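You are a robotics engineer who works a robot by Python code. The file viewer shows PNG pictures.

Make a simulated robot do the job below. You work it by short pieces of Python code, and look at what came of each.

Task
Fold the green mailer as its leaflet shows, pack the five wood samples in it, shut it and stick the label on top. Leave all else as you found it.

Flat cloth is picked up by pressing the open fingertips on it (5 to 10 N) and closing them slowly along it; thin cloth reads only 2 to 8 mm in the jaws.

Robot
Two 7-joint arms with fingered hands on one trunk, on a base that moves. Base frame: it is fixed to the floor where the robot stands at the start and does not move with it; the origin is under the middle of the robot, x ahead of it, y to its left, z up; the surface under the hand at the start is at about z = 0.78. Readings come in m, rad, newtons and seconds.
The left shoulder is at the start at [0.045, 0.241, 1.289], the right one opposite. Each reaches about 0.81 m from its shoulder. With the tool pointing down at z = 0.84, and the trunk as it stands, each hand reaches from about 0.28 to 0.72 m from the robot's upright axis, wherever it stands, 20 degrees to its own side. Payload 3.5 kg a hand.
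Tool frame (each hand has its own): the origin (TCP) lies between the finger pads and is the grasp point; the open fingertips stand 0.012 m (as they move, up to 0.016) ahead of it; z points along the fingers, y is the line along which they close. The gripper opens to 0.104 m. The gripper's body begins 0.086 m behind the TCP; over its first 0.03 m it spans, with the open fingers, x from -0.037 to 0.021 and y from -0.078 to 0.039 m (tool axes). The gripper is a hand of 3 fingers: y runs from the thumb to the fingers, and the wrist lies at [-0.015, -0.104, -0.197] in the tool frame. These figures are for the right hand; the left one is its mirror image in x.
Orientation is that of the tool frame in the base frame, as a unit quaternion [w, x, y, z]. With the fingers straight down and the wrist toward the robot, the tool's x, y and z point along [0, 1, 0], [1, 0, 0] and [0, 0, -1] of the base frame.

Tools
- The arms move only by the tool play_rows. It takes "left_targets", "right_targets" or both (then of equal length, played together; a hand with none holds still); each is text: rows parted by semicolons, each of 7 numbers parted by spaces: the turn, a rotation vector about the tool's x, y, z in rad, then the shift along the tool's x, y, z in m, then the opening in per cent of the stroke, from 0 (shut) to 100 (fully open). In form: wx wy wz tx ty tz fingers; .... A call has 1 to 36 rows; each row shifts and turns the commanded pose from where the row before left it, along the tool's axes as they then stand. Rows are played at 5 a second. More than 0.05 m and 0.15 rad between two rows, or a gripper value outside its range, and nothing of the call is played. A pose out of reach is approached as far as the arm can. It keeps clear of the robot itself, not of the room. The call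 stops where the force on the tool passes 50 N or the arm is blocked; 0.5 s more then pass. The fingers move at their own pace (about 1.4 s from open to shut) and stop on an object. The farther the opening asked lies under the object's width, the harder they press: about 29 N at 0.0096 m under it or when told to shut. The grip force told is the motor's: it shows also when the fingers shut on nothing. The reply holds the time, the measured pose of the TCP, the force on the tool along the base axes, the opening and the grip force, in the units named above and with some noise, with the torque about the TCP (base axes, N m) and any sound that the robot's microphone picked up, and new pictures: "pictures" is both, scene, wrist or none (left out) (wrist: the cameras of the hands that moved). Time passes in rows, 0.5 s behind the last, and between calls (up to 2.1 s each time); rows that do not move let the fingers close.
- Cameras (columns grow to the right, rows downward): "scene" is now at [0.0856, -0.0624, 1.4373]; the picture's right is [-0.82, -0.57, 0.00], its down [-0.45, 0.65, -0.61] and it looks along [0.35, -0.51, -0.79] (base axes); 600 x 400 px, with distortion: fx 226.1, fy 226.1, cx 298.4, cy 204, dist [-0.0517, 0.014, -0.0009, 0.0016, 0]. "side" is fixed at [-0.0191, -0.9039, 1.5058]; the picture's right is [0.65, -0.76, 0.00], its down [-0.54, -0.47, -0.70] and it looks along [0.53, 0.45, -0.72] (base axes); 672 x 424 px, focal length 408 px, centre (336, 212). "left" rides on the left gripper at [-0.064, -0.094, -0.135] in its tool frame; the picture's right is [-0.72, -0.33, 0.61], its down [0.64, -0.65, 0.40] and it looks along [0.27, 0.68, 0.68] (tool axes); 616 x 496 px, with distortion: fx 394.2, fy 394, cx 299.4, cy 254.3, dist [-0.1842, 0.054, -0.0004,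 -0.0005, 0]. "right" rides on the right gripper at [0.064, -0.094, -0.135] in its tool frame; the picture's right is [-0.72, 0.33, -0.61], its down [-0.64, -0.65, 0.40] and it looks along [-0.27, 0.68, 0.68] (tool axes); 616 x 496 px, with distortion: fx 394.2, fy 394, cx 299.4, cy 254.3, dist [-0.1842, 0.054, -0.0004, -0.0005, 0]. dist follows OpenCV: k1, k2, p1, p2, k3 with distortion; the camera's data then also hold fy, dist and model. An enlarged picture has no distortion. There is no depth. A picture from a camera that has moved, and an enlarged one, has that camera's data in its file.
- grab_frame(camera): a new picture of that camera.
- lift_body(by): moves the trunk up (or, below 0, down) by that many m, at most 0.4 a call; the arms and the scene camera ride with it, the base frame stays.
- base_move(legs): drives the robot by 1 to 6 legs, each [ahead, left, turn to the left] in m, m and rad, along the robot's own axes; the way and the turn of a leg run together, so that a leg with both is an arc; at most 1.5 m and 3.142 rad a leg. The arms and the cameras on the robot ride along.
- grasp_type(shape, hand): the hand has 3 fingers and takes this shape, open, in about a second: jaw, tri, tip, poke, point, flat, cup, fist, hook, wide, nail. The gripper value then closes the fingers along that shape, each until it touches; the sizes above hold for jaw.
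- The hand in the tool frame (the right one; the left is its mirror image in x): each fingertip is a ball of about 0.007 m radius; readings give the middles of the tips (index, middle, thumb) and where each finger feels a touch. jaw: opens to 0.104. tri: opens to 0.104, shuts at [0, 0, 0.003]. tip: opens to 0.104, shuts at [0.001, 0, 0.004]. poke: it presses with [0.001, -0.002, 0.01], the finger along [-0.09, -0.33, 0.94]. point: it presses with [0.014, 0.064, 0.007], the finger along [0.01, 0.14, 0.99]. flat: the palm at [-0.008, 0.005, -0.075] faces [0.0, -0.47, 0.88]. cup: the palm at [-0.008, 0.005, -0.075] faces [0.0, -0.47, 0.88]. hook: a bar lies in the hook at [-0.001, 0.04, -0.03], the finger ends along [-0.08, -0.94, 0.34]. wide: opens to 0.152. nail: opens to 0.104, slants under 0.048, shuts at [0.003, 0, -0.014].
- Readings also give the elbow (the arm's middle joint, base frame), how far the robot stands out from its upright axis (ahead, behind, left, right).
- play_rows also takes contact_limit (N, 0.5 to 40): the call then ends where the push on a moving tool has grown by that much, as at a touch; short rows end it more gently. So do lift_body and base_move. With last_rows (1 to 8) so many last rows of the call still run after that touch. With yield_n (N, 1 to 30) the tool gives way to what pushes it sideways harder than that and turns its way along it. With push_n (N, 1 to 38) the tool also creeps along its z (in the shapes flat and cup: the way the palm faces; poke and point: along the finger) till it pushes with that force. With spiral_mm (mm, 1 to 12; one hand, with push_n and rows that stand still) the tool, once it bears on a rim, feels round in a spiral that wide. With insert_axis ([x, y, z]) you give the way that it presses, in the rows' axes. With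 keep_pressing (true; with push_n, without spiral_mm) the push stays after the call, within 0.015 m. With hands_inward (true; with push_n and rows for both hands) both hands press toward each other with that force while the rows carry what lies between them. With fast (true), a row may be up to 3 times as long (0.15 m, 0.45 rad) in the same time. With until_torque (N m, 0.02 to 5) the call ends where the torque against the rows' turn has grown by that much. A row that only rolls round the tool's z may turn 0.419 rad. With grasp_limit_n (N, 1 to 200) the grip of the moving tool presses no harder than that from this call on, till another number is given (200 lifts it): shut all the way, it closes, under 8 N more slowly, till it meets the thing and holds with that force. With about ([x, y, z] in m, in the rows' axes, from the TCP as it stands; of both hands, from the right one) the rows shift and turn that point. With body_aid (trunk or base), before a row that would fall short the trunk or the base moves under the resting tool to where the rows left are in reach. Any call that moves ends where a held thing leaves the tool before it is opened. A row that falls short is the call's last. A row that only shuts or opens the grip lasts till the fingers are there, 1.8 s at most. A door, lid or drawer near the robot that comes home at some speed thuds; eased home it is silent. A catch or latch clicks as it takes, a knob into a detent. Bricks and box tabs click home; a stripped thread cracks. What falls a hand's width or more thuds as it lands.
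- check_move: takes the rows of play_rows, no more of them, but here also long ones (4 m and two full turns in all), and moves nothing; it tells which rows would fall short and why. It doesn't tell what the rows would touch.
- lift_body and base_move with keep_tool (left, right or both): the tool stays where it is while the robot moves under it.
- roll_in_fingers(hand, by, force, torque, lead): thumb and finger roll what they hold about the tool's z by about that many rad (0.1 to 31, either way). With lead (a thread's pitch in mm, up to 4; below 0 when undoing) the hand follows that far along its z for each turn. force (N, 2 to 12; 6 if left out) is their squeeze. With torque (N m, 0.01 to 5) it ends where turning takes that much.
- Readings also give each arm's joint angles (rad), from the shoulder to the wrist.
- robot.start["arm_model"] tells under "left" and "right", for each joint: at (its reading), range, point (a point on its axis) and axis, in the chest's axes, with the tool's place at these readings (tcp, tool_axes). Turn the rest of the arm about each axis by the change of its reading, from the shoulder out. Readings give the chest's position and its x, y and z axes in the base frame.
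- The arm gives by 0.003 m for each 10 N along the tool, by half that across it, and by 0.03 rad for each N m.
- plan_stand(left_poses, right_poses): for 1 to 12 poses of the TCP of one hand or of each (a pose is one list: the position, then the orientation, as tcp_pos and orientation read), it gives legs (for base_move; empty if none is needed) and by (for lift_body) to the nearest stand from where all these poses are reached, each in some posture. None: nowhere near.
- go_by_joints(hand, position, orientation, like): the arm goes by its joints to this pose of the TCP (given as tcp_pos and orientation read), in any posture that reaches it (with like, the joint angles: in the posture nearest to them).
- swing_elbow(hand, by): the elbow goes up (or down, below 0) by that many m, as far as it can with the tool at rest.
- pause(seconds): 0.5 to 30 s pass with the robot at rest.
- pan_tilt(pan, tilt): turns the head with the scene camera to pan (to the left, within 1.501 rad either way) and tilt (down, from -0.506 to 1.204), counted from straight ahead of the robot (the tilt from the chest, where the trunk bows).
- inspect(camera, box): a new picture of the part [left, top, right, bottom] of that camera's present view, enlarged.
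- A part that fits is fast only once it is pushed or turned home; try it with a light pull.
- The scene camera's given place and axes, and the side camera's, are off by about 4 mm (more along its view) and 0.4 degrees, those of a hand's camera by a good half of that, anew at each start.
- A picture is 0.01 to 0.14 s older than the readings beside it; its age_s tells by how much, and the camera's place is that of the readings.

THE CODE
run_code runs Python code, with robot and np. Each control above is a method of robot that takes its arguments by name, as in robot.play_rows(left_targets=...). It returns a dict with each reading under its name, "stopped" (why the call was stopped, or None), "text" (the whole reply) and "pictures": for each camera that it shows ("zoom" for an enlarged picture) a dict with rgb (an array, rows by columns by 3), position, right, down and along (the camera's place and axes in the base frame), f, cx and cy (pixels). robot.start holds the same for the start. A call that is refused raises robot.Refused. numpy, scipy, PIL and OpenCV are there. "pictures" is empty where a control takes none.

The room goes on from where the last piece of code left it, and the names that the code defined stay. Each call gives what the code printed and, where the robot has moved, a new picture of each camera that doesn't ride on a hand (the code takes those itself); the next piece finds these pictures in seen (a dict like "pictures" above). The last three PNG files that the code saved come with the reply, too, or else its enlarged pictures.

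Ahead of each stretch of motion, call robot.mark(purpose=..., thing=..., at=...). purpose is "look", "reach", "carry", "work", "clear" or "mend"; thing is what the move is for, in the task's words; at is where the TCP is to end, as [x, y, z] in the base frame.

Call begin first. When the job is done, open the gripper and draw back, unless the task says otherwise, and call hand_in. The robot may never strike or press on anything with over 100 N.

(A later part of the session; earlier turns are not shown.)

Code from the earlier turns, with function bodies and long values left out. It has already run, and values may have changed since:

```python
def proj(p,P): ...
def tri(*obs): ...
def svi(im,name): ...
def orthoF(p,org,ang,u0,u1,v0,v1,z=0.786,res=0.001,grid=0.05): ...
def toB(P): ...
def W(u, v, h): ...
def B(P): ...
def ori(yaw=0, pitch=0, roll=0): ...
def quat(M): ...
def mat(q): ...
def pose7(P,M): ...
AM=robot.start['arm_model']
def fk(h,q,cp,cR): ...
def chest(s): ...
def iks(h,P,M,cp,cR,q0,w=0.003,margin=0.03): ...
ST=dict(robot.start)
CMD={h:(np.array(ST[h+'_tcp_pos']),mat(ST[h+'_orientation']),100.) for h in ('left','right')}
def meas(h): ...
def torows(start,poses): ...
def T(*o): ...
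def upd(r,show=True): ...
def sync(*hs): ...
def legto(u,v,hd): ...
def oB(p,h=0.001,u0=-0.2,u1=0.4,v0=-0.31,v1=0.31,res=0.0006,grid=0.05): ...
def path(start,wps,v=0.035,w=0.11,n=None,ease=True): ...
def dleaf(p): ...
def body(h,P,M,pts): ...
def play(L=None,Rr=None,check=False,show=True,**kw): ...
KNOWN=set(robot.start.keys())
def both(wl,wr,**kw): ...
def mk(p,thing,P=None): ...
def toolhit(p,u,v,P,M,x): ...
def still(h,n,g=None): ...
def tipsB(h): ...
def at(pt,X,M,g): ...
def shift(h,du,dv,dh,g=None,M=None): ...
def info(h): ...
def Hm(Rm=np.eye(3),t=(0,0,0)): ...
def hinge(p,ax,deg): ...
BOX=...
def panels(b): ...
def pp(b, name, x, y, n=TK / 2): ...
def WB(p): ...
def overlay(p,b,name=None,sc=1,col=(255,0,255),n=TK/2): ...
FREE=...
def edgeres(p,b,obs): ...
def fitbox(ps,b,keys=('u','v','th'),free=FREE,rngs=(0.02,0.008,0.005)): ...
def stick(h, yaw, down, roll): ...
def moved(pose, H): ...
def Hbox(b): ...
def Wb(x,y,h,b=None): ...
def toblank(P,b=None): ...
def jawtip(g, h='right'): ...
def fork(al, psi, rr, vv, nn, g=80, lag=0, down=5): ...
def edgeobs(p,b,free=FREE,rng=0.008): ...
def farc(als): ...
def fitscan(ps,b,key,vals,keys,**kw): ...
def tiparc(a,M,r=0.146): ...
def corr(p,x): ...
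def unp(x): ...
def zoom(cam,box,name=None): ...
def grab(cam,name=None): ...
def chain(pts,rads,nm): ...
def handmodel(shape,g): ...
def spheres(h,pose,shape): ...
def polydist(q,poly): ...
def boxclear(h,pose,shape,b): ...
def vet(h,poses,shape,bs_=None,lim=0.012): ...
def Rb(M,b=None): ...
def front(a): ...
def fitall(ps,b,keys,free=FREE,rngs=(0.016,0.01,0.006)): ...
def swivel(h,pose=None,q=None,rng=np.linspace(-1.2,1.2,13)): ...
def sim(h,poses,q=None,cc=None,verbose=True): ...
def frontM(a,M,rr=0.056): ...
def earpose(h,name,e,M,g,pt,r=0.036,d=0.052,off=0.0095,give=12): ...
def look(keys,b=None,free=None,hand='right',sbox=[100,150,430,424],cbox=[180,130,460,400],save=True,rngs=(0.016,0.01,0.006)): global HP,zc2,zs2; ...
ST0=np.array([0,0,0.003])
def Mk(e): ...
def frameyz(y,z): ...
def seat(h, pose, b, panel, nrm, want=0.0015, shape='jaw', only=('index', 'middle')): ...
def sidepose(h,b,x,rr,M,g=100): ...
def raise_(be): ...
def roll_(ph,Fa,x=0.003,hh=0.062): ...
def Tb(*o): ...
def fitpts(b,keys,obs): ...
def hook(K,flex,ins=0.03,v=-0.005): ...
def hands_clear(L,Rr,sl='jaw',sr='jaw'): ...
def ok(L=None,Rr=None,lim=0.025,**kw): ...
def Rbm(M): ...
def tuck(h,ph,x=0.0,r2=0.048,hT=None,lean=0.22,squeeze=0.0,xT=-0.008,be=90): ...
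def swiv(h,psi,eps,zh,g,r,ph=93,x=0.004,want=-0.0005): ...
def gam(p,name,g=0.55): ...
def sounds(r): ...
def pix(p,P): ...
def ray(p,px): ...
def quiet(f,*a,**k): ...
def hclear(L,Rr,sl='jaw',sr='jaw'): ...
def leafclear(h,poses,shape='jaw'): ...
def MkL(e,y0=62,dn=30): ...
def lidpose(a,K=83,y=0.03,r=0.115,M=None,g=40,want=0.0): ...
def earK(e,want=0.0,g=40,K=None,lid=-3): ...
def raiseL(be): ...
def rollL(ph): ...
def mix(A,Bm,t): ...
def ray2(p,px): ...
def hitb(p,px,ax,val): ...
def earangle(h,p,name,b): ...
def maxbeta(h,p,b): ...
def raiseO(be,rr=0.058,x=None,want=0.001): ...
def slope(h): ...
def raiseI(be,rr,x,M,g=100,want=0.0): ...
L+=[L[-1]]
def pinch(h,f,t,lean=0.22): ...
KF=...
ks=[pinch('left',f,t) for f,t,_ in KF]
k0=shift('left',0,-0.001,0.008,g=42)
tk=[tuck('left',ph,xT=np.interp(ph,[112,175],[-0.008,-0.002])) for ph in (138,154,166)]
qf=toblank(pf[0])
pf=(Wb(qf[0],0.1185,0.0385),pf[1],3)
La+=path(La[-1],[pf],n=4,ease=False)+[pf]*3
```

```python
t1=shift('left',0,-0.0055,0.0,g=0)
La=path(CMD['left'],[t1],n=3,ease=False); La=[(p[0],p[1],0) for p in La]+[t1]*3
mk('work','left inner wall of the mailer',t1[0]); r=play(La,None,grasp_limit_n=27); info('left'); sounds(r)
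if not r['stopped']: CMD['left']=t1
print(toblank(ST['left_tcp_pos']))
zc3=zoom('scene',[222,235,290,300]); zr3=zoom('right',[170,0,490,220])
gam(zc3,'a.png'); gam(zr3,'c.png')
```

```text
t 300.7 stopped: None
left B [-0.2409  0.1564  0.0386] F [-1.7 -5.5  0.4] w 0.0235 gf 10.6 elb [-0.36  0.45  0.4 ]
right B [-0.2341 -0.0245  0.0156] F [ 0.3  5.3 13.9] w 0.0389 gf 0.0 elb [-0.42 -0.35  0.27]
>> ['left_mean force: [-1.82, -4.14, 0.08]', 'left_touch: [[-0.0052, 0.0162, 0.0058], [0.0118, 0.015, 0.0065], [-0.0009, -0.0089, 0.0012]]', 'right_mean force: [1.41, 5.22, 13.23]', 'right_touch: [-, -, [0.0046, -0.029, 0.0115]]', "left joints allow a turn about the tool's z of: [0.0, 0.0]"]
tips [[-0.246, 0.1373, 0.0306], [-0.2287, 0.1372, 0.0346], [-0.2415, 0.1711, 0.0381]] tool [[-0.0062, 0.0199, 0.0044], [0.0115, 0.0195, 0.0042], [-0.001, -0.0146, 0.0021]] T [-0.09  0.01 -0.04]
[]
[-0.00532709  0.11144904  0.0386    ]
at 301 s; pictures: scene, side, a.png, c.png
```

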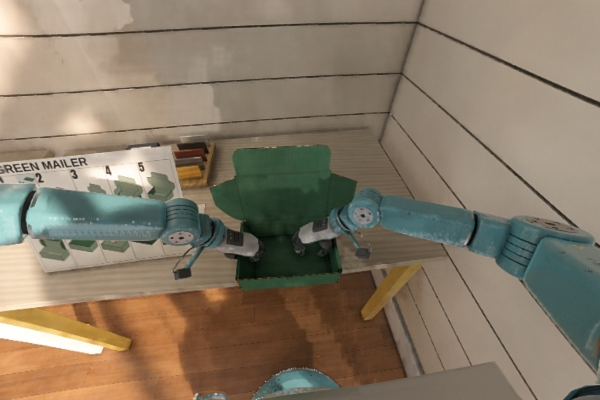

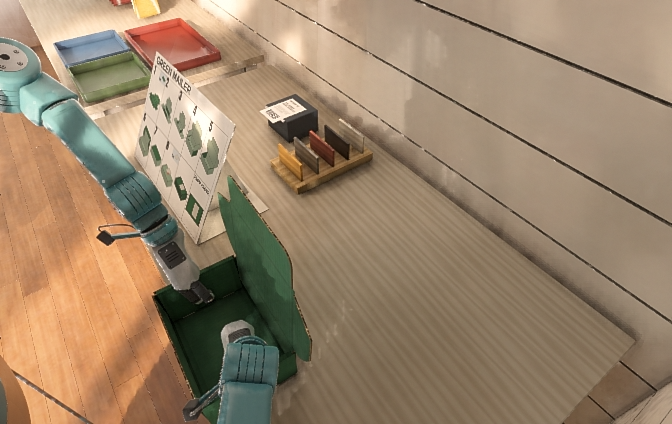

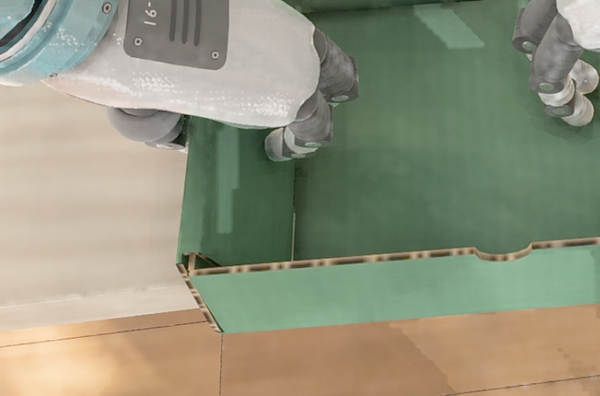

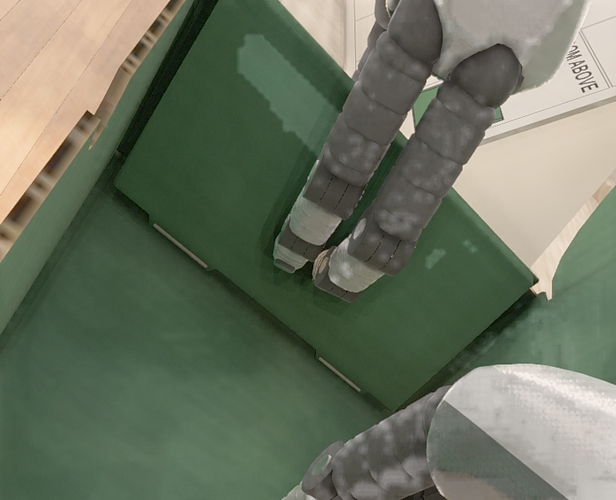

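```python
r=upd(robot.pause(seconds=0.6)); info('left'); print([l for l in r['text'].split('\n') if l.split(':')[0] not in KNOWN])
zr3=zoom('right',[215,80,395,215]); gam(zr3,'a.png'); zl3=zoom('left',[330,130,560,340]); gam(zl3,'b.png')
```

```text
t 301.3 stopped: None
left B [-0.241   0.1565  0.0384] F [-0.6 -4.1 -0.6] w 0.0235 gf 15.0 elb [-0.36  0.45  0.4 ]
right B [-0.2342 -0.0244  0.0156] F [-0.7  4.1 13.4] w 0.0389 gf 0.0 elb [-0.42 -0.35  0.27]
tips [[-0.246, 0.1374, 0.0304], [-0.2291, 0.1378, 0.0347], [-0.2415, 0.1712, 0.0379]] tool [[-0.0062, 0.0199, 0.0044], [0.0112, 0.019, 0.0039], [-0.001, -0.0146, 0.0021]] T [-0.13  0.03 -0.06]
['left_mean force: [-1.21, -4.18, -0.39]', 'left_touch: [[-0.0065, 0.0151, 0.0058], [0.0094, 0.015, 0.0077], [-0.0009, -0.0093, 0.0015]]', 'right_mean force: [1.27, 4.75, 13.65]', 'right_touch: [-, -, [0.0038, -0.029, 0.0123]]']
at 301 s; pictures: scene, side, a.png, b.png
```

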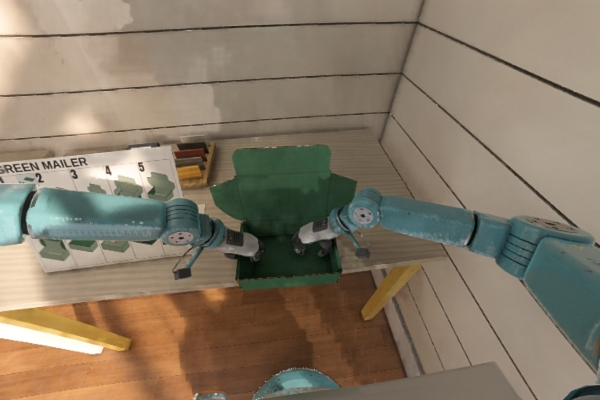

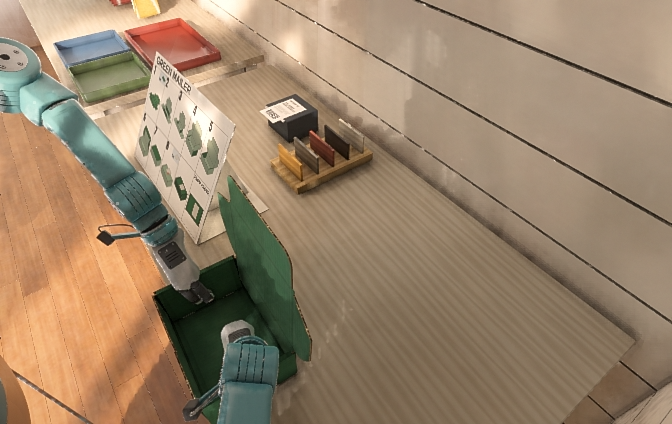

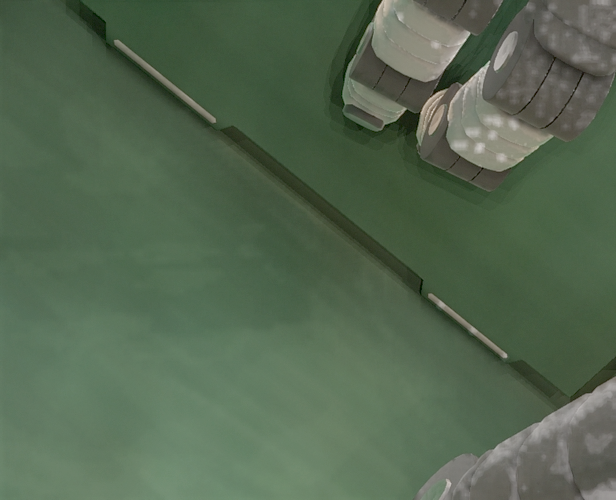

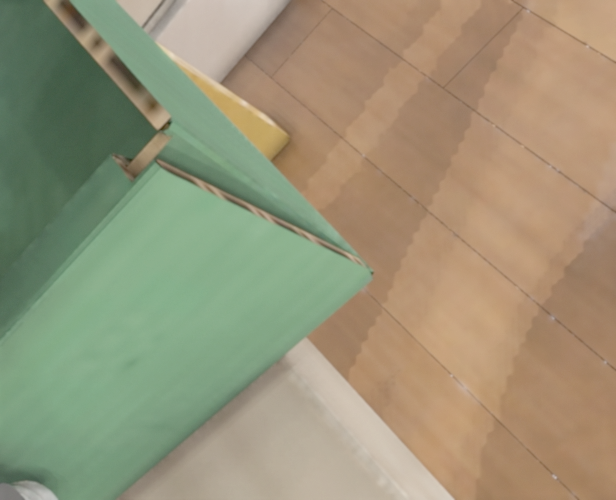

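```python
t1=shift('left',0,0.003,0.001,g=0)
La=path(CMD['left'],[t1],n=6,ease=False)+[t1]*2
mk('work','left inner wall of the mailer',t1[0]); r=play(La,None,grasp_limit_n=29); info('left'); sounds(r)
if not r['stopped']: CMD['left']=t1
print(toblank(ST['left_tcp_pos']))
zr3=zoom('right',[215,50,395,215]); gam(zr3,'a.png'); zl3=zoom('left',[330,130,560,340]); gam(zl3,'b.png')
```

```text
t 303.6 stopped: None
left B [-0.2401  0.1597  0.038 ] F [-0.  -1.6  0.1] w 0.0107 gf 29.0 elb [-0.36  0.46  0.4 ]
right B [-0.2347 -0.0237  0.0171] F [ 0.2  3.4 15.1] w 0.0365 gf 0.0 elb [-0.42 -0.35  0.27]
>> ['left_mean force: [-0.64, -0.17, -0.35]', 'left_touch: [[-0.0014, 0.0064, 0.0025], [0.0121, 0.0074, 0.0037], [0.0007, -0.0029, -0.0002]]', 'right_mean force: [0.97, 3.62, 15.1]', 'right_touch: [-, -, [0.0039, -0.0303, 0.0122]]', "left joints allow a turn about the tool's z of: [0.0, 0.0]"]
tips [[-0.2403, 0.1504, 0.0341], [-0.2277, 0.1485, 0.0364], [-0.2387, 0.1678, 0.0382]] tool [[-0.0009, 0.0097, 0.0026], [0.012, 0.0113, 0.0029], [0.0012, -0.0081, 0.0011]] T [-0.03  0.01 -0.12]
[]
[-0.00457542  0.11476491  0.038     ]
at 304 s; pictures: scene, side, a.png, b.png
```

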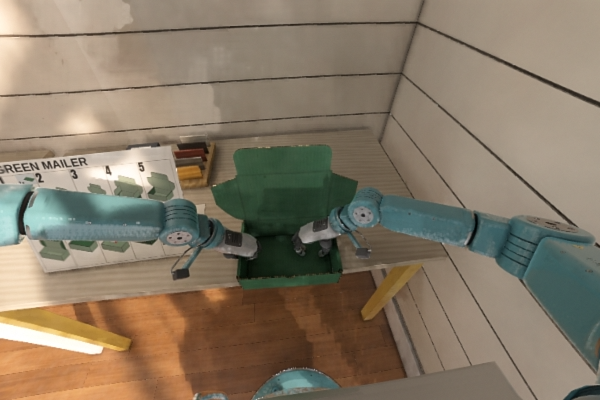

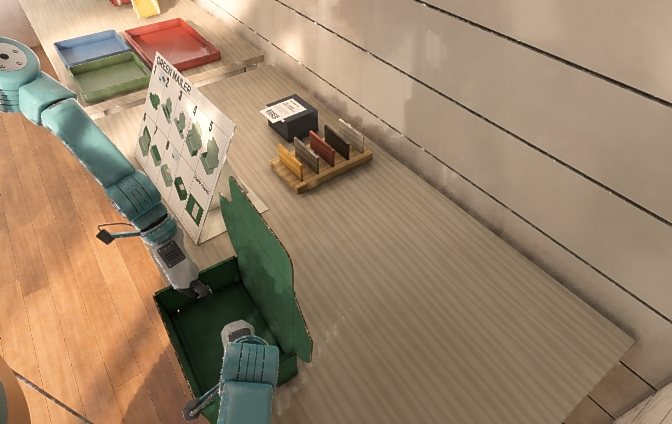

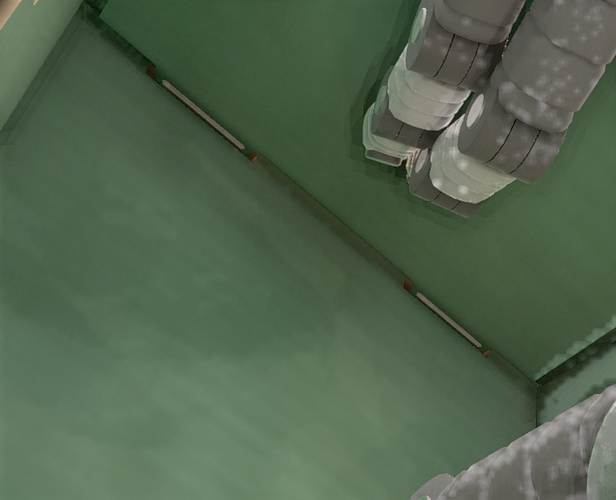

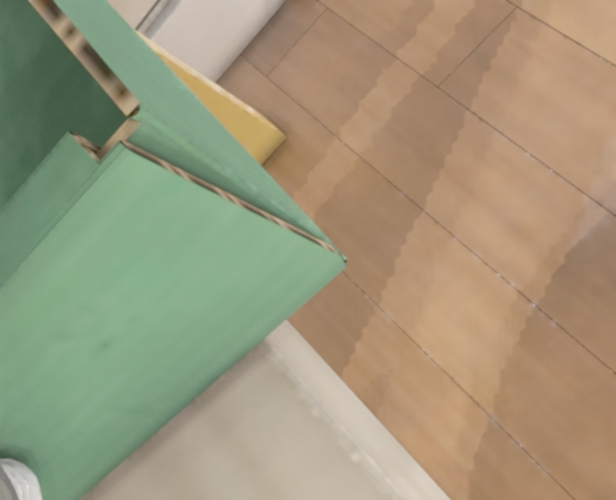

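```python
BOX.update(sL=90,pL=85,iL=95,v=0.040)
b2=look(('u','v','th','K','lid'),free={k:FREE[k] for k in('flap','wR','wL')}|{'F':[2,7],'sL':[0,2]},hand='right',cbox=[180,130,400,330],rngs=(0.008,0.005))
BOX.update({k:float(b2[k]) for k in('u','v','th','K','lid')}); print(toblank(ST['left_tcp_pos']))
g=25; M=Rb(ori(80,30,-10)); low=np.array([0.006,0.007+0.052*g/100,0.004])
pa=at(low,Wb(0.046,0.1175,0.0905),M,g)
Ra=path(CMD['right'],[(Wb(0.012,-0.045,0.05),Rb(ori(73,8,-2)),33),at(low,Wb(0.04,0.07,0.10),M,g),pa],v=0.028,w=0.1)
LM=meas('left')+(8,)
vet('right',Ra[1:],'jaw'); hands_clear([LM],Ra); print(ok(None,Ra))
```

```text
{'u': -0.24, 'v': 0.0392, 'th': -2.6063, 'K': 82.5826, 'lid': 3.234} n 115 rms mm 0.88
[-0.00549403  0.12028642  0.038     ]
 vet right {'pR': (0.0069, 'thumb', 0), 'iR': (0.0069, 'thumb', 0), 'eKL': (0.0051, 'indextip', 9), 'sL': (0.0062, 'indextip', 9), 'pL': (0.0046, 'indextip', 9), 'iL': (0.0046, 'indextip', 9)}
 hands (0.019, 'palm', 'index', 10)
right sim err 0.000 leaf (0.164, 'tcp', 10) wall (0.066, 'upper', 2) table (0.118, 'wrist', 0) jlim (0.68, 4, 3) elbow [-0.4  -0.28  0.23] q [ 0.98  0.43 -1.29  1.59  1.25 -0.36 -0.51]
11 rows: every row is in reach 
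True
at 304 s; pictures: scene, side, a.png, b.png, c.png
```

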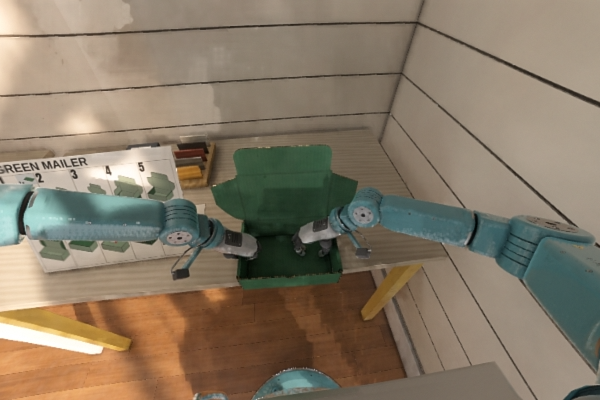

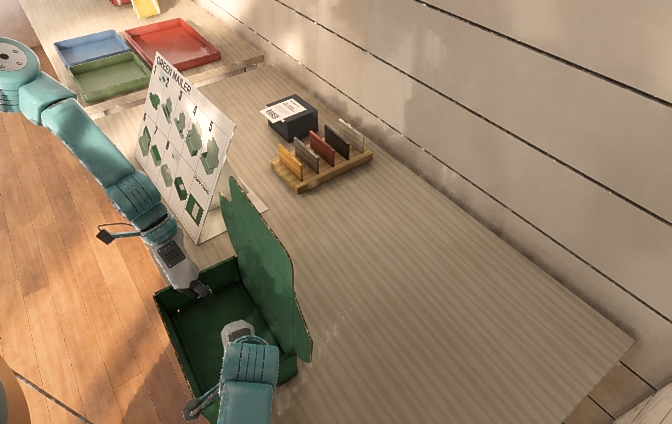

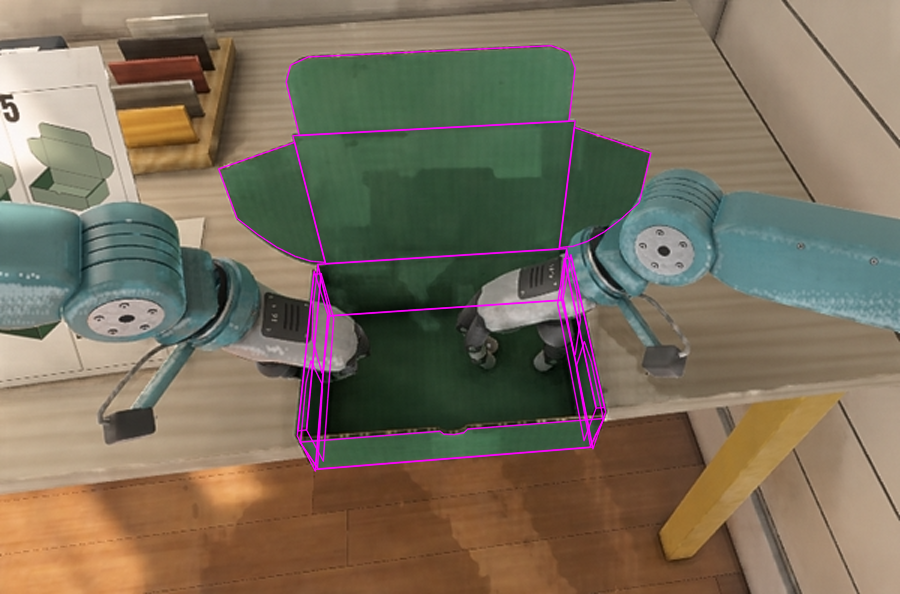

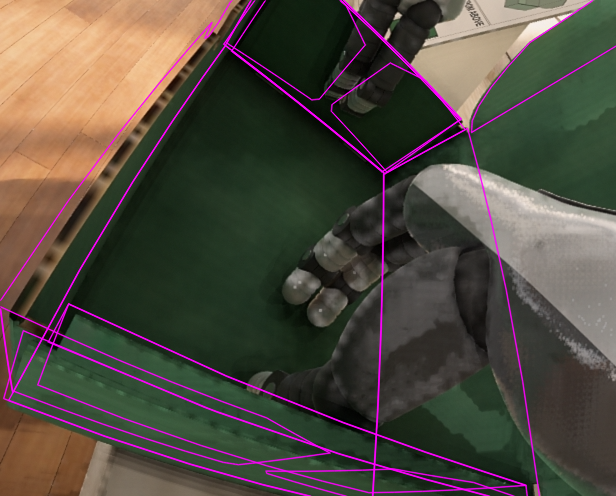

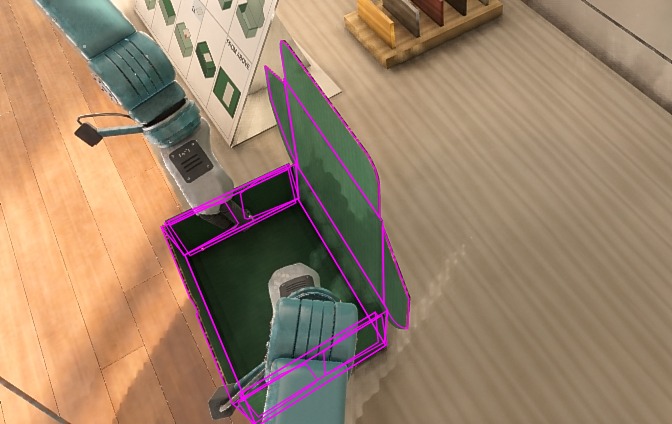

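```python
mk('reach','top of the left side wall',pa[0]); r=play(still('left',len(Ra)),Ra,grasp_limit_n=12); sounds(r); info('right')
print(toblank(ST['right_tcp_pos']),toblank(pa[0]))
tipy=toblank(W(*tipsB('right')[0]))
print('tip',tipy)
if not r['stopped'] and abs(tipy[1]-0.1175)<0.003:
    tl=shift('right',0,0,-0.0165); Rr=path(CMD['right'],[tl],n=8,ease=False)
    mk('work','top of the left side wall',tl[0]); r=play(None,Rr,contact_limit=22); sounds(r); info('right')
    if not r['stopped']: CMD['right']=tl
zr3=grab('right'); gam(zr3,'a.png'); zl3=zoom('left',[330,130,560,340]); gam(zl3,'b.png')
```

```text
t 306.6 stopped: None
left B [-0.2389  0.1599  0.0377] F [ 0.1 -0.4  0.5] w 0.0115 gf 12.1 elb [-0.36  0.46  0.4 ]
right B [-0.1888  0.1323  0.084 ] F [ 0.4 -0.1  0.2] w 0.0264 gf 0.1 elb [-0.4  -0.28  0.23]
>> ['left_touch: [[-0.0062, 0.006, 0.003], [0.0106, 0.0066, 0.0041], [-0.0012, -0.0038, 0.0012]]', "left joints allow a turn about the tool's z of: [0.0, 0.0]", "right joints allow a turn about the tool's z of: [1.047, 0.0]"]
[]
tips [[-0.1896, 0.152, 0.0896], [-0.1729, 0.1475, 0.0916], [-0.1917, 0.1156, 0.0708]] tool [[0.0058, 0.0193, 0.0037], [-0.0116, 0.0196, 0.0046], [-0.0003, -0.0213, 0.0031]] T [0.02 0.03 0.02]
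[0.04696068 0.09530595 0.084     ] [0.04769488 0.09708446 0.08481378]
tip [0.04526924 0.11493456 0.0896    ]
t 308.8 stopped: None
left B [-0.2393  0.1602  0.0378] F [1.8 0.4 0.7] w 0.0109 gf 12.2 elb [-0.36  0.46  0.4 ]
right B [-0.188   0.1353  0.0763] F [-0.8 -1.6 11.2] w 0.0283 gf 0.0 elb [-0.4  -0.28  0.23]
>> ['left_touch: [[-0.0065, 0.0059, 0.004], [0.0112, 0.007, 0.0034], [-0.0006, -0.0029, 0.0002]]', 'right_touch: [[0.0061, 0.0201, 0.0089], [-0.0067, 0.0198, 0.0096], -]', "right joints allow a turn about the tool's z of: [0.0, 0.0]", 'heard: click, click']
['heard: click, click']
tips [[-0.188, 0.157, 0.0828], [-0.1727, 0.1506, 0.0855], [-0.1908, 0.1187, 0.0628]] tool [[0.0056, 0.0216, 0.0043], [-0.0111, 0.0204, 0.0034], [-0.0003, -0.0213, 0.0031]] T [ 0.23 -0.06  0.  ]
at 309 s; pictures: scene, side, a.png, b.png
```

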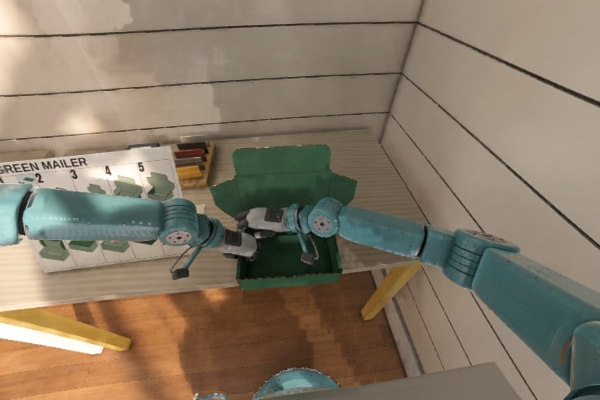

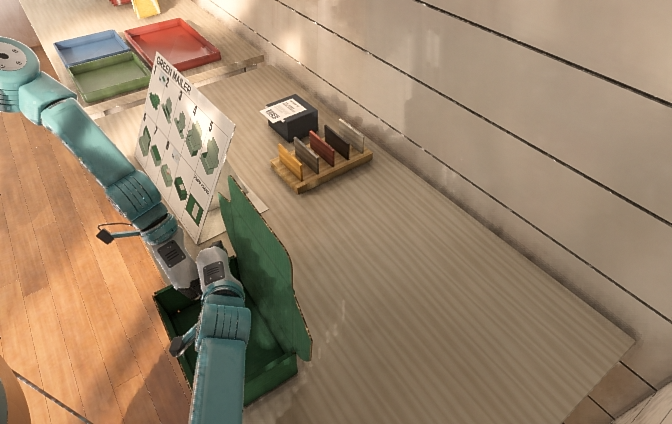

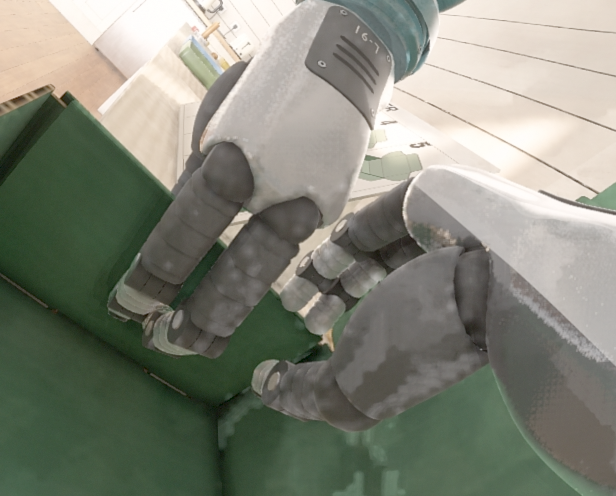

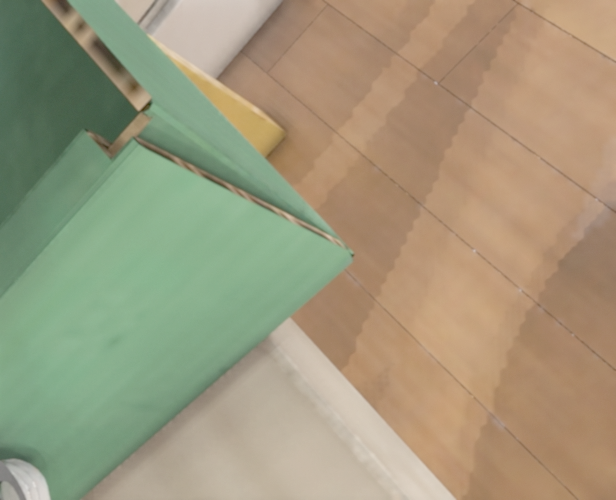

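```python
BOX.update(pL=90,iL=90)
def flappose(f,pitch,g=0,y=-0.005,df=0.047,out=0.0):
    b=dict(BOX,flap=f); M=Rb(ori(12*0,pitch,0))
    return at(ST0,WB(pp(b,'flap',0.3087+df+out,y)),M,g),b
fp=[flappose(f,p) for f,p in[(0,18),(12,34),(26,50),(42,63),(60,69),(80,71),(99,72)]]
pre=flappose(0,12,g=36,out=0.045)[0]; pin=(fp[0][0][0],fp[0][0][1],30)
Ra=path(CMD['right'],[shift('right',-0.002,-0.012,0.03),(Wb(0.02,0.03,0.20),Rb(ori(50,28,-6)),32),(Wb(0.05,0.0,0.325),Rb(ori(14,16,0)),36),pre,pin],v=0.035,w=0.12)
Rf=path(fp[0][0],[p for p,_ in fp[1:]],v=0.012,w=0.09)
print(len(Ra),len(Rf)); vet('right',Ra[1:],'jaw'); vet('right',[p for p,_ in fp],'jaw',[b for _,b in fp],0.02)
LM=meas('left')+(8,); hands_clear([LM],Ra); hands_clear([LM],Rf); print(ok(None,Ra+Rf) if len(Ra+Rf)<=36 else (ok(None,Ra),sim('right',Ra+Rf)))
```

```text
19 17
 vet right {}
 vet right {'flap': (-0.0045, 'thumb', 6)}
 hands (0.016, 'palm', 'index', 0)
 hands (0.066, 'palm', 'cam', 16)
right sim err 0.000 leaf (0.165, 'tcp', 0) wall (0.12, 'upper', 4) table (0.108, 'cam', 0) jlim (0.03, 6, 13) elbow [-0.41 -0.25  0.21] q [ 0.92  0.34 -1.63  1.96 -1.13 -1.69  1.53]
36 rows: every row is in reach 
True
at 309 s; pictures: scene, side
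```

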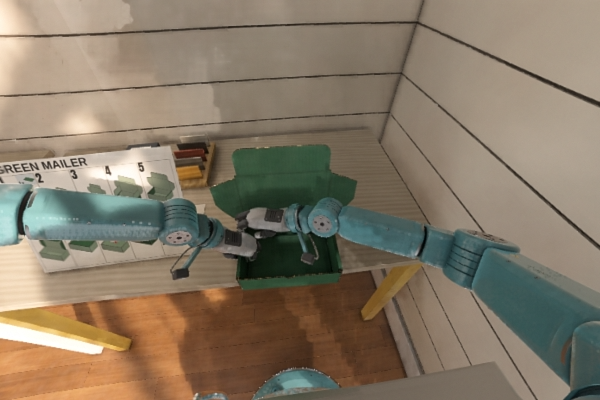

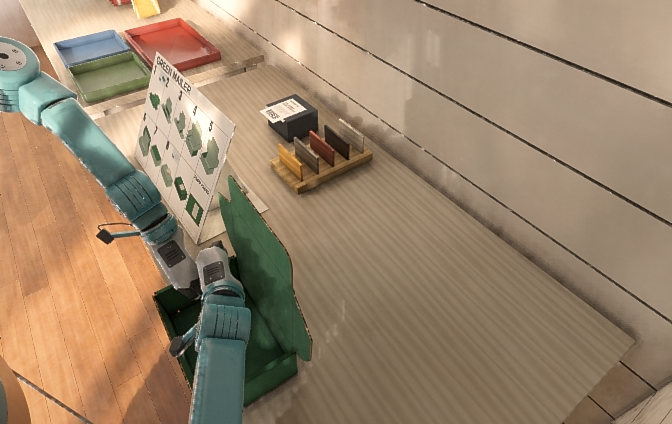

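```python
def flappose(f,pitch,g=0,y=0.0,df=0.047,out=0.0,roll=40):
    b=dict(BOX,flap=f); M=Rb(ori(0,pitch,roll))
    return at(ST0,WB(pp(b,'flap',0.3087+df+out,y-out*0.6)),M,g),b
for roll in(25,35,45):
    fp=[flappose(f,p,roll=roll) for f,p in[(0,14),(12,30),(26,46),(42,60),(60,68),(80,73),(99,76)]]
    pre=flappose(0,12,g=36,out=0.045,roll=roll)[0]; pin=(fp[0][0][0],fp[0][0][1],30)
    Ra=path(CMD['right'],[shift('right',-0.002,-0.012,0.03),(Wb(0.025,0.02,0.20),Rb(ori(50,26,10)),32),(Wb(0.055,-0.025,0.325),Rb(ori(14,15,roll-8)),36),pre,pin],v=0.035,w=0.12)
    Rf=path(fp[0][0],[p for p,_ in fp[1:]],v=0.012,w=0.09)
    print(roll,len(Ra),len(Rf)); vet('right',Ra[1:],'jaw'); vet('right',[p for p,_ in fp],'jaw',[b for _,b in fp],0.02)
    hands_clear([LM],Rf); sim('right',Ra); sim('right',Ra+Rf)
```

```text
25 19 18
 vet right {}
 vet right {'flap': (-0.0037, 'middletip', 6)}
 hands (0.104, 'palmtip', 'cam', 17)
right sim err 0.000 leaf (0.165, 'tcp', 0) wall (0.09, 'upper', 6) table (0.108, 'cam', 0) jlim (0.29, 4, 10) elbow [-0.37 -0.27  0.26] q [ 1.08  0.38 -0.82  2.04  0.45 -1.5   1.21]
right sim err 0.000 leaf (0.165, 'tcp', 0) wall (0.09, 'upper', 6) table (0.108, 'cam', 0) jlim (0.26, 4, 26) elbow [-0.51 -0.31  0.17] q [ 0.5   0.52 -1.13  1.99 -1.49 -0.88  1.92]
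35 19 18
 vet right {'pL': (0.0119, 'indextip', 0), 'iL': (0.0119, 'indextip', 0)}
 vet right {'flap': (-0.0042, 'middletip', 6)}
 hands (0.12, 'palmtip', 'thumb', 17)
right sim err 0.000 leaf (0.165, 'tcp', 0) wall (0.089, 'upper', 7) table (0.108, 'cam', 0) jlim (0.31, 4, 9) elbow [-0.39 -0.29  0.25] q [ 0.97  0.44 -0.74  2.06  0.5  -1.31  1.23]
right sim err 0.000 leaf (0.165, 'tcp', 0) wall (0.089, 'upper', 7) table (0.108, 'cam', 0) jlim (0.18, 2, 36) elbow [-0.64 -0.11  0.12] q [-0.06 -0.22 -0.17  1.97 -1.28  0.44  1.32]
45 19 18
 vet right {'flap': (0.0118, 'indextip', 17)}
 vet right {'flap': (-0.0046, 'middletip', 6)}
 hands (0.122, 'palmtip', 'thumb', 17)
right sim err 0.000 leaf (0.165, 'tcp', 0) wall (0.085, 'upper', 8) table (0.108, 'cam', 0) jlim (0.33, 4, 10) elbow [-0.42 -0.3   0.23] q [ 0.87  0.48 -0.66  2.06  0.57 -1.12  1.23]
right sim err 0.000 leaf (0.165, 'tcp', 0) wall (0.085, 'upper', 8) table (0.105, 'fore', 36) jlim (0.33, 4, 10) elbow [-0.6  -0.22  0.12] q [ 0.1   0.18 -0.39  1.91 -0.52  0.29  0.94]
at 309 s; pictures: none, as the robot has not moved
```

```python
def qtraj(h,poses,q=None,cc=None):
    cp,cR=cc or chest(ST); q=np.array(ST[h+'_joint angles']) if q is None else q; out=[]; el=[]
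    for P,M,g in poses:
        q,e,pts=iks(h,P,M,cp,cR,q); out.append(q.copy()); el.append(B(pts[3]))
    return np.array(out),np.array(el)
print(np.array(AM['right']['range']).round(2).tolist())
for roll in(15,25,45,55):
    fp=[flappose(f,p,roll=roll) for f,p in[(0,14),(12,30),(26,46),(42,60),(60,68),(80,73),(99,76)]]
    pre=flappose(0,12,g=36,out=0.045,roll=roll)[0]; pin=(fp[0][0][0],fp[0][0][1],30)
    Ra=path(CMD['right'],[shift('right',-0.002,-0.012,0.03),(Wb(0.025,0.02,0.20),Rb(ori(50,26,10)),32),(Wb(0.055,-0.025,0.325),Rb(ori(14,15,roll-8)),36),pre,pin],v=0.035,w=0.12)
    Rf=path(fp[0][0],[p for p,_ in fp[1:]],v=0.012,w=0.09)
    Q,E=qtraj('right',Ra+Rf); print(roll,'max step',np.abs(np.diff(Q,axis=0)).max(0).round(2)); print(np.c_[Q,E][17::3].round(2))
```

```text
[[-1.15, 2.97], [-0.4, 2.57], [-2.57, 2.57], [0.03, 2.51], [-2.86, 2.86], [-2.01, 2.01], [-3.0, 3.0]]
15 max step [0.08 0.04 0.09 0.12 0.14 0.16 0.22]
[[ 1.19  0.32 -0.88  1.99  0.42 -1.67  1.17 -0.35 -0.25  0.29]
 [ 1.15  0.33 -0.93  2.03  0.33 -1.64  1.2  -0.36 -0.25  0.28]
 [ 1.08  0.39 -1.04  2.16  0.05 -1.56  1.26 -0.37 -0.27  0.26]
 [ 1.    0.44 -1.17  2.23 -0.29 -1.47  1.33 -0.39 -0.28  0.24]
 [ 0.92  0.48 -1.3   2.22 -0.67 -1.37  1.44 -0.41 -0.29  0.22]
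 [ 0.83  0.5  -1.42  2.12 -1.07 -1.31  1.61 -0.44 -0.3   0.21]
 [ 0.78  0.49 -1.48  1.99 -1.3  -1.31  1.76 -0.45 -0.3   0.2 ]]
25 max step [0.07 0.04 0.09 0.11 0.17 0.14 0.21]
[[ 1.09  0.39 -0.8   2.03  0.47 -1.51  1.21 -0.37 -0.27  0.27]
 [ 1.05  0.4  -0.84  2.08  0.38 -1.47  1.23 -0.38 -0.28  0.26]
 [ 0.95  0.45 -0.92  2.2   0.09 -1.35  1.26 -0.4  -0.29  0.24]
 [ 0.83  0.49 -1.    2.25 -0.25 -1.2   1.32 -0.43 -0.3   0.22]
 [ 0.7   0.52 -1.06  2.23 -0.65 -1.03  1.43 -0.46 -0.31  0.19]
 [ 0.55  0.52 -1.09  2.13 -1.15 -0.88  1.67 -0.49 -0.31  0.17]
 [ 0.5   0.52 -1.13  2.01 -1.47 -0.87  1.91 -0.51 -0.31  0.17]]
45 max step [0.07 0.05 0.09 0.12 0.13 0.13 0.22]
[[ 0.88  0.49 -0.65  2.06  0.6  -1.13  1.22 -0.41 -0.3   0.23]
 [ 0.83  0.49 -0.67  2.08  0.51 -1.07  1.22 -0.42 -0.3   0.22]
 [ 0.7   0.51 -0.68  2.16  0.27 -0.89  1.19 -0.45 -0.31  0.2 ]
 [ 0.55  0.49 -0.66  2.18  0.02 -0.65  1.16 -0.49 -0.31  0.18]
 [ 0.38  0.43 -0.61  2.14 -0.24 -0.37  1.12 -0.53 -0.29  0.15]
 [ 0.19  0.3  -0.48  2.04 -0.46  0.    1.04 -0.57 -0.25  0.13]
 [ 0.11  0.18 -0.39  1.92 -0.52  0.28  0.95 -0.6  -0.22  0.12]]
55 max step [0.05 0.04 0.09 0.12 0.13 0.11 0.21]
[[ 0.83  0.54 -0.56  2.03  0.76 -0.97  1.2  -0.43 -0.32  0.23]
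 [ 0.76  0.5  -0.6   2.03  0.65 -0.9   1.19 -0.44 -0.31  0.21]
 [ 0.66  0.51 -0.6   2.08  0.5  -0.73  1.13 -0.46 -0.31  0.19]
 [ 0.54  0.51 -0.59  2.09  0.33 -0.5   1.04 -0.49 -0.31  0.18]
 [ 0.43  0.48 -0.58  2.06  0.18 -0.23  0.94 -0.51 -0.31  0.16]
 [ 0.33  0.45 -0.56  1.98  0.06  0.07  0.83 -0.54 -0.29  0.15]
 [ 0.27  0.4  -0.55  1.85 -0.02  0.34  0.74 -0.55 -0.28  0.14]]
at 309 s; pictures: none, as the robot has not moved
```

```python
roll=50
def flappose(f,pitch,g=0,y=0.01,df=0.046,out=0.0,roll=50):
    b=dict(BOX,flap=f); M=Rb(ori(0,pitch,roll))
    return at(ST0,WB(pp(b,'flap',0.3087+df+out,y-out*0.7)),M,g),b
fp=[flappose(f,p) for f,p in[(0,8),(12,23),(26,38),(42,52),(60,64),(80,73),(99,78)]]
pre=flappose(0,8,g=36,out=0.05)[0]; pin=(fp[0][0][0],fp[0][0][1],26)
Ra=path(CMD['right'],[shift('right',-0.002,-0.012,0.03),(Wb(0.025,0.02,0.20),Rb(ori(50,24,14)),32),(Wb(0.055,-0.025,0.325),Rb(ori(13,11,42)),36),pre,pin],v=0.035,w=0.12)
Rf=path(fp[0][0],[p for p,_ in fp[1:]],v=0.012,w=0.09)
vet('right',Ra[1:],'jaw'); vet('right',[p for p,_ in fp],'jaw',[b for _,b in fp],0.04); hands_clear([LM],Ra); hands_clear([LM],Rf); sim('right',Ra+Rf)
if ok(None,Ra):
    mk('reach','front flap of the lid',pin[0]); r=play(None,Ra); info('right')
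    b2=look(('u','v','th','K','lid'),free={k:FREE[k] for k in('flap','wR','wL')}|{'F':[2,7],'sL':[0,2]},hand='right',cbox=[180,100,400,330],rngs=(0.008,0.005))
    print(toblank(ST['right_tcp_pos']),toblank(pin[0]),{k:v for k,v in boxclear('right',meas('right')+(26,),'jaw',b2).items() if v[0]<0.03})
```

```text
vet right {'flap': (0.0107, 'indextip', 18)}
 vet right {'lid': (0.027, 'middletip', 6), 'flap': (-0.0044, 'middletip', 6), 'F': (0.0257, 'wrist', 6), 'eFR': (0.0274, 'wrist', 6), 'sR': (0.0244, 'wrist', 6), 'pR': (0.0246, 'wrist', 6), 'iR': (0.0275, 'wrist', 6)}
 hands (0.016, 'palm', 'index', 0)
 hands (0.117, 'palmtip', 'thumb', 18)
right sim err 0.000 leaf (0.165, 'tcp', 0) wall (0.076, 'upper', 10) table (0.093, 'fore', 38) jlim (0.37, 4, 26) elbow [-0.58 -0.23  0.12] q [ 0.17  0.2  -0.42  1.83 -0.44  0.39  0.92]
right sim err 0.000 leaf (0.165, 'tcp', 0) wall (0.076, 'upper', 10) table (0.108, 'cam', 0) jlim (0.38, 4, 10) elbow [-0.41 -0.31  0.24] q [ 0.91  0.5  -0.71  2.    0.68 -1.06  1.31]
20 rows: every row is in reach 
t 313.3 stopped: None
left B [-0.2393  0.1603  0.0377] F [-0.1 -0.  -0.5] w 0.011 gf 12.5 elb [-0.36  0.45  0.4 ]
right B [-0.1359  0.0447  0.2768] F [ 0.6 -0.2  0.5] w 0.0278 gf 0.1 elb [-0.41 -0.3   0.24]
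>> ['left_touch: [[-0.0058, 0.0057, 0.0042], [0.011, 0.0063, 0.0038], [-0.0008, -0.0041, 0.0007]]', "right joints allow a turn about the tool's z of: [2.094, -0.698]"]
tips [[-0.1176, 0.05, 0.2824], [-0.1144, 0.0393, 0.2691], [-0.1529, 0.0471, 0.2729]] tool [[0.0062, 0.0187, 0.0027], [-0.0111, 0.0204, 0.0034], [-0.0001, -0.0174, 0.0022]] T [-0.01  0.02 -0.06]
{'u': -0.2398, 'v': 0.0398, 'th': -2.207, 'K': 83.2521, 'lid': 2.7211} n 125 rms mm 0.77
[0.10375617 0.01021352 0.2768    ] [0.10311074 0.00770187 0.27744158] {'flap': (0.0101, 'thumbtip')}
at 313 s; pictures: scene, side, a.png, b.png, c.png
```

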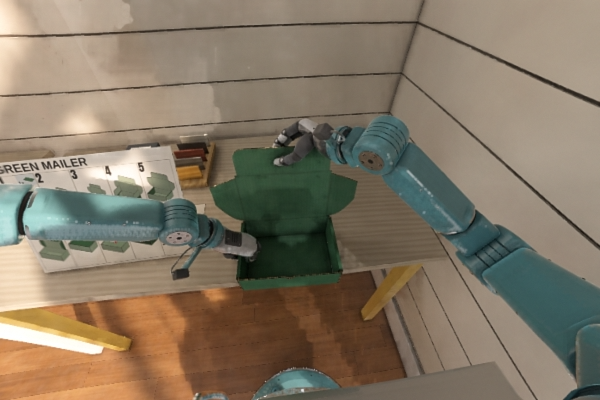

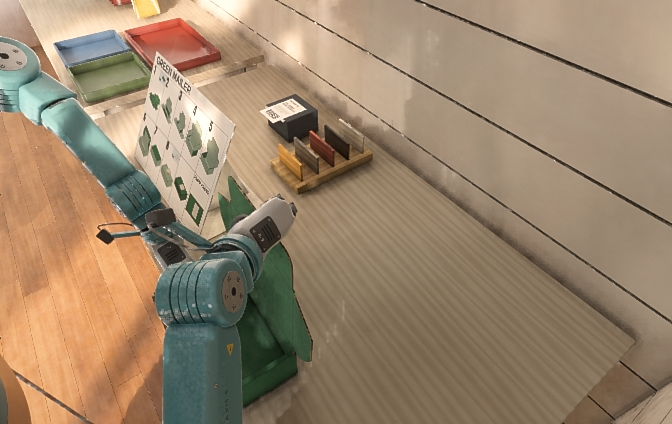

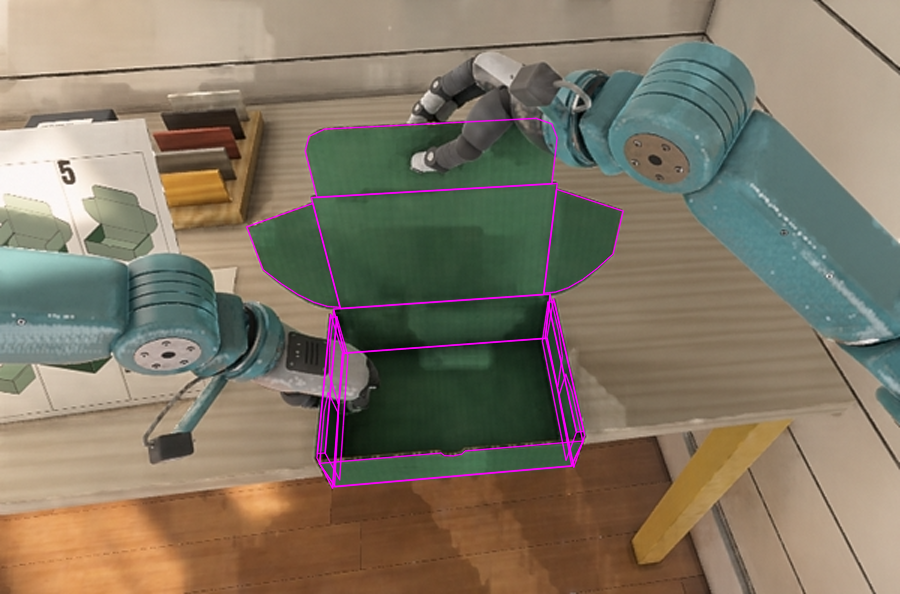

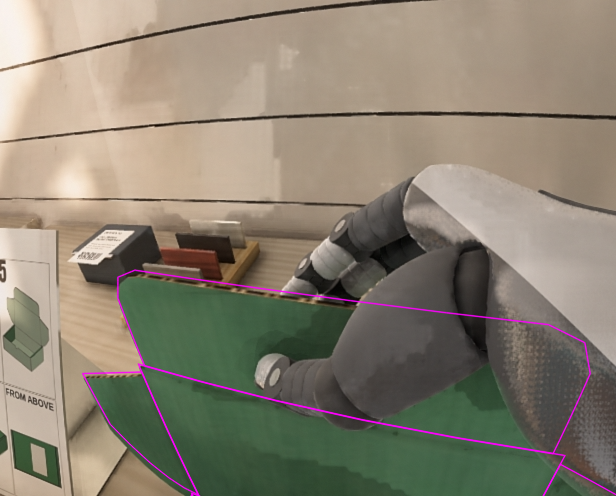

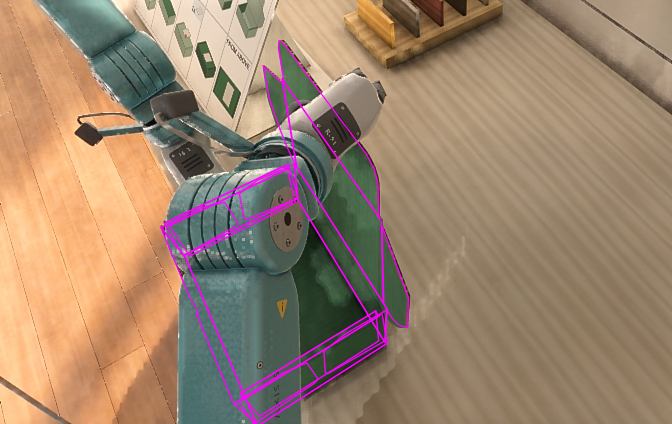

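```python
BOX.update({k:float(b2[k]) for k in('u','v','th','K','lid')})
fp=[flappose(f,p) for f,p in[(0,8),(12,23),(26,38),(42,52),(60,64),(80,73),(99,78)]]
Rc=[(fp[0][0][0],fp[0][0][1],g) for g in(12,0,0,0)]
Rf=path(fp[0][0],[p for p,_ in fp[1:4]],v=0.012,w=0.09)
tl=shift('left',0,0,-0.004); L=path(CMD['left'],[tl],n=4)
if ok(L,Rc+Rf):
    mk('work','front flap of the lid',Rf[-1][0]); r=play(L,Rc+Rf,grasp_limit_n=22); info('right'); sounds(r)
    if not r['stopped']: CMD['left']=tl; CMD['right']=Rf[-1]
    b2=look(('u','v','th','K','lid','flap'),dict(BOX,flap=40),free={k:FREE[k] for k in('flap','wR','wL')}|{'F':[2,7],'sL':[0,2]},hand='right',cbox=[180,100,400,330],rngs=(0.012,0.008,0.005))
```

```text
left sim err 0.000 leaf (0.137, 'wrist', 2) wall (0.604, 'palm', 0) table (0.144, 'cam', 3) jlim (0.39, 3, 0) elbow [-0.36  0.45  0.4 ] q [ 1.7   0.6  -2.17  1.85  1.29 -0.44 -0.28]
right sim err 0.000 leaf (0.267, 'tcp', 0) wall (0.112, 'upper', 9) table (0.186, 'fore', 15) jlim (0.37, 4, 10) elbow [-0.51 -0.3   0.16] q [ 0.43  0.47 -0.64  2.12 -0.11 -0.36  1.15]
16 rows: every row is in reach 
t 316.9 stopped: None
left B [-0.2395  0.1611  0.039 ] F [1.3 1.1 4.7] w 0.0089 gf 22.4 elb [-0.36  0.46  0.4 ]
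right B [-0.1742  0.0446  0.2721] F [-1.7 -1.6  7.2] w 0.0 gf 22.3 elb [-0.51 -0.3   0.16]
>> ['left_touch: [[-0.0064, 0.0053, 0.0043], [0.012, 0.0056, 0.0039], [0.0002, -0.0039, 0.0012]]', 'right_touch: [[0.0094, 0.0039, 0.0041], [-0.0094, -0.0033, 0.0022], [0.0015, -0.0022, 0.0036]]', "left joints allow a turn about the tool's z of: [0.0, 0.0]", "right joints allow a turn about the tool's z of: [1.047, -5.061]"]
tips [[-0.1723, 0.0532, 0.279], [-0.1645, 0.04, 0.2661], [-0.1789, 0.0482, 0.2676]] tool [[0.0078, 0.0065, 0.0047], [-0.0115, 0.0013, 0.0041], [0.003, -0.0065, 0.0019]] T [-0.    0.24  0.04]
[]
{'u': -0.2389, 'v': 0.04, 'th': -1.8431, 'K': 82.6479, 'lid': 8.5262, 'flap': 22.7634} n 64 rms mm 0.6
at 317 s; pictures: scene, side, a.png, b.png, c.png
```

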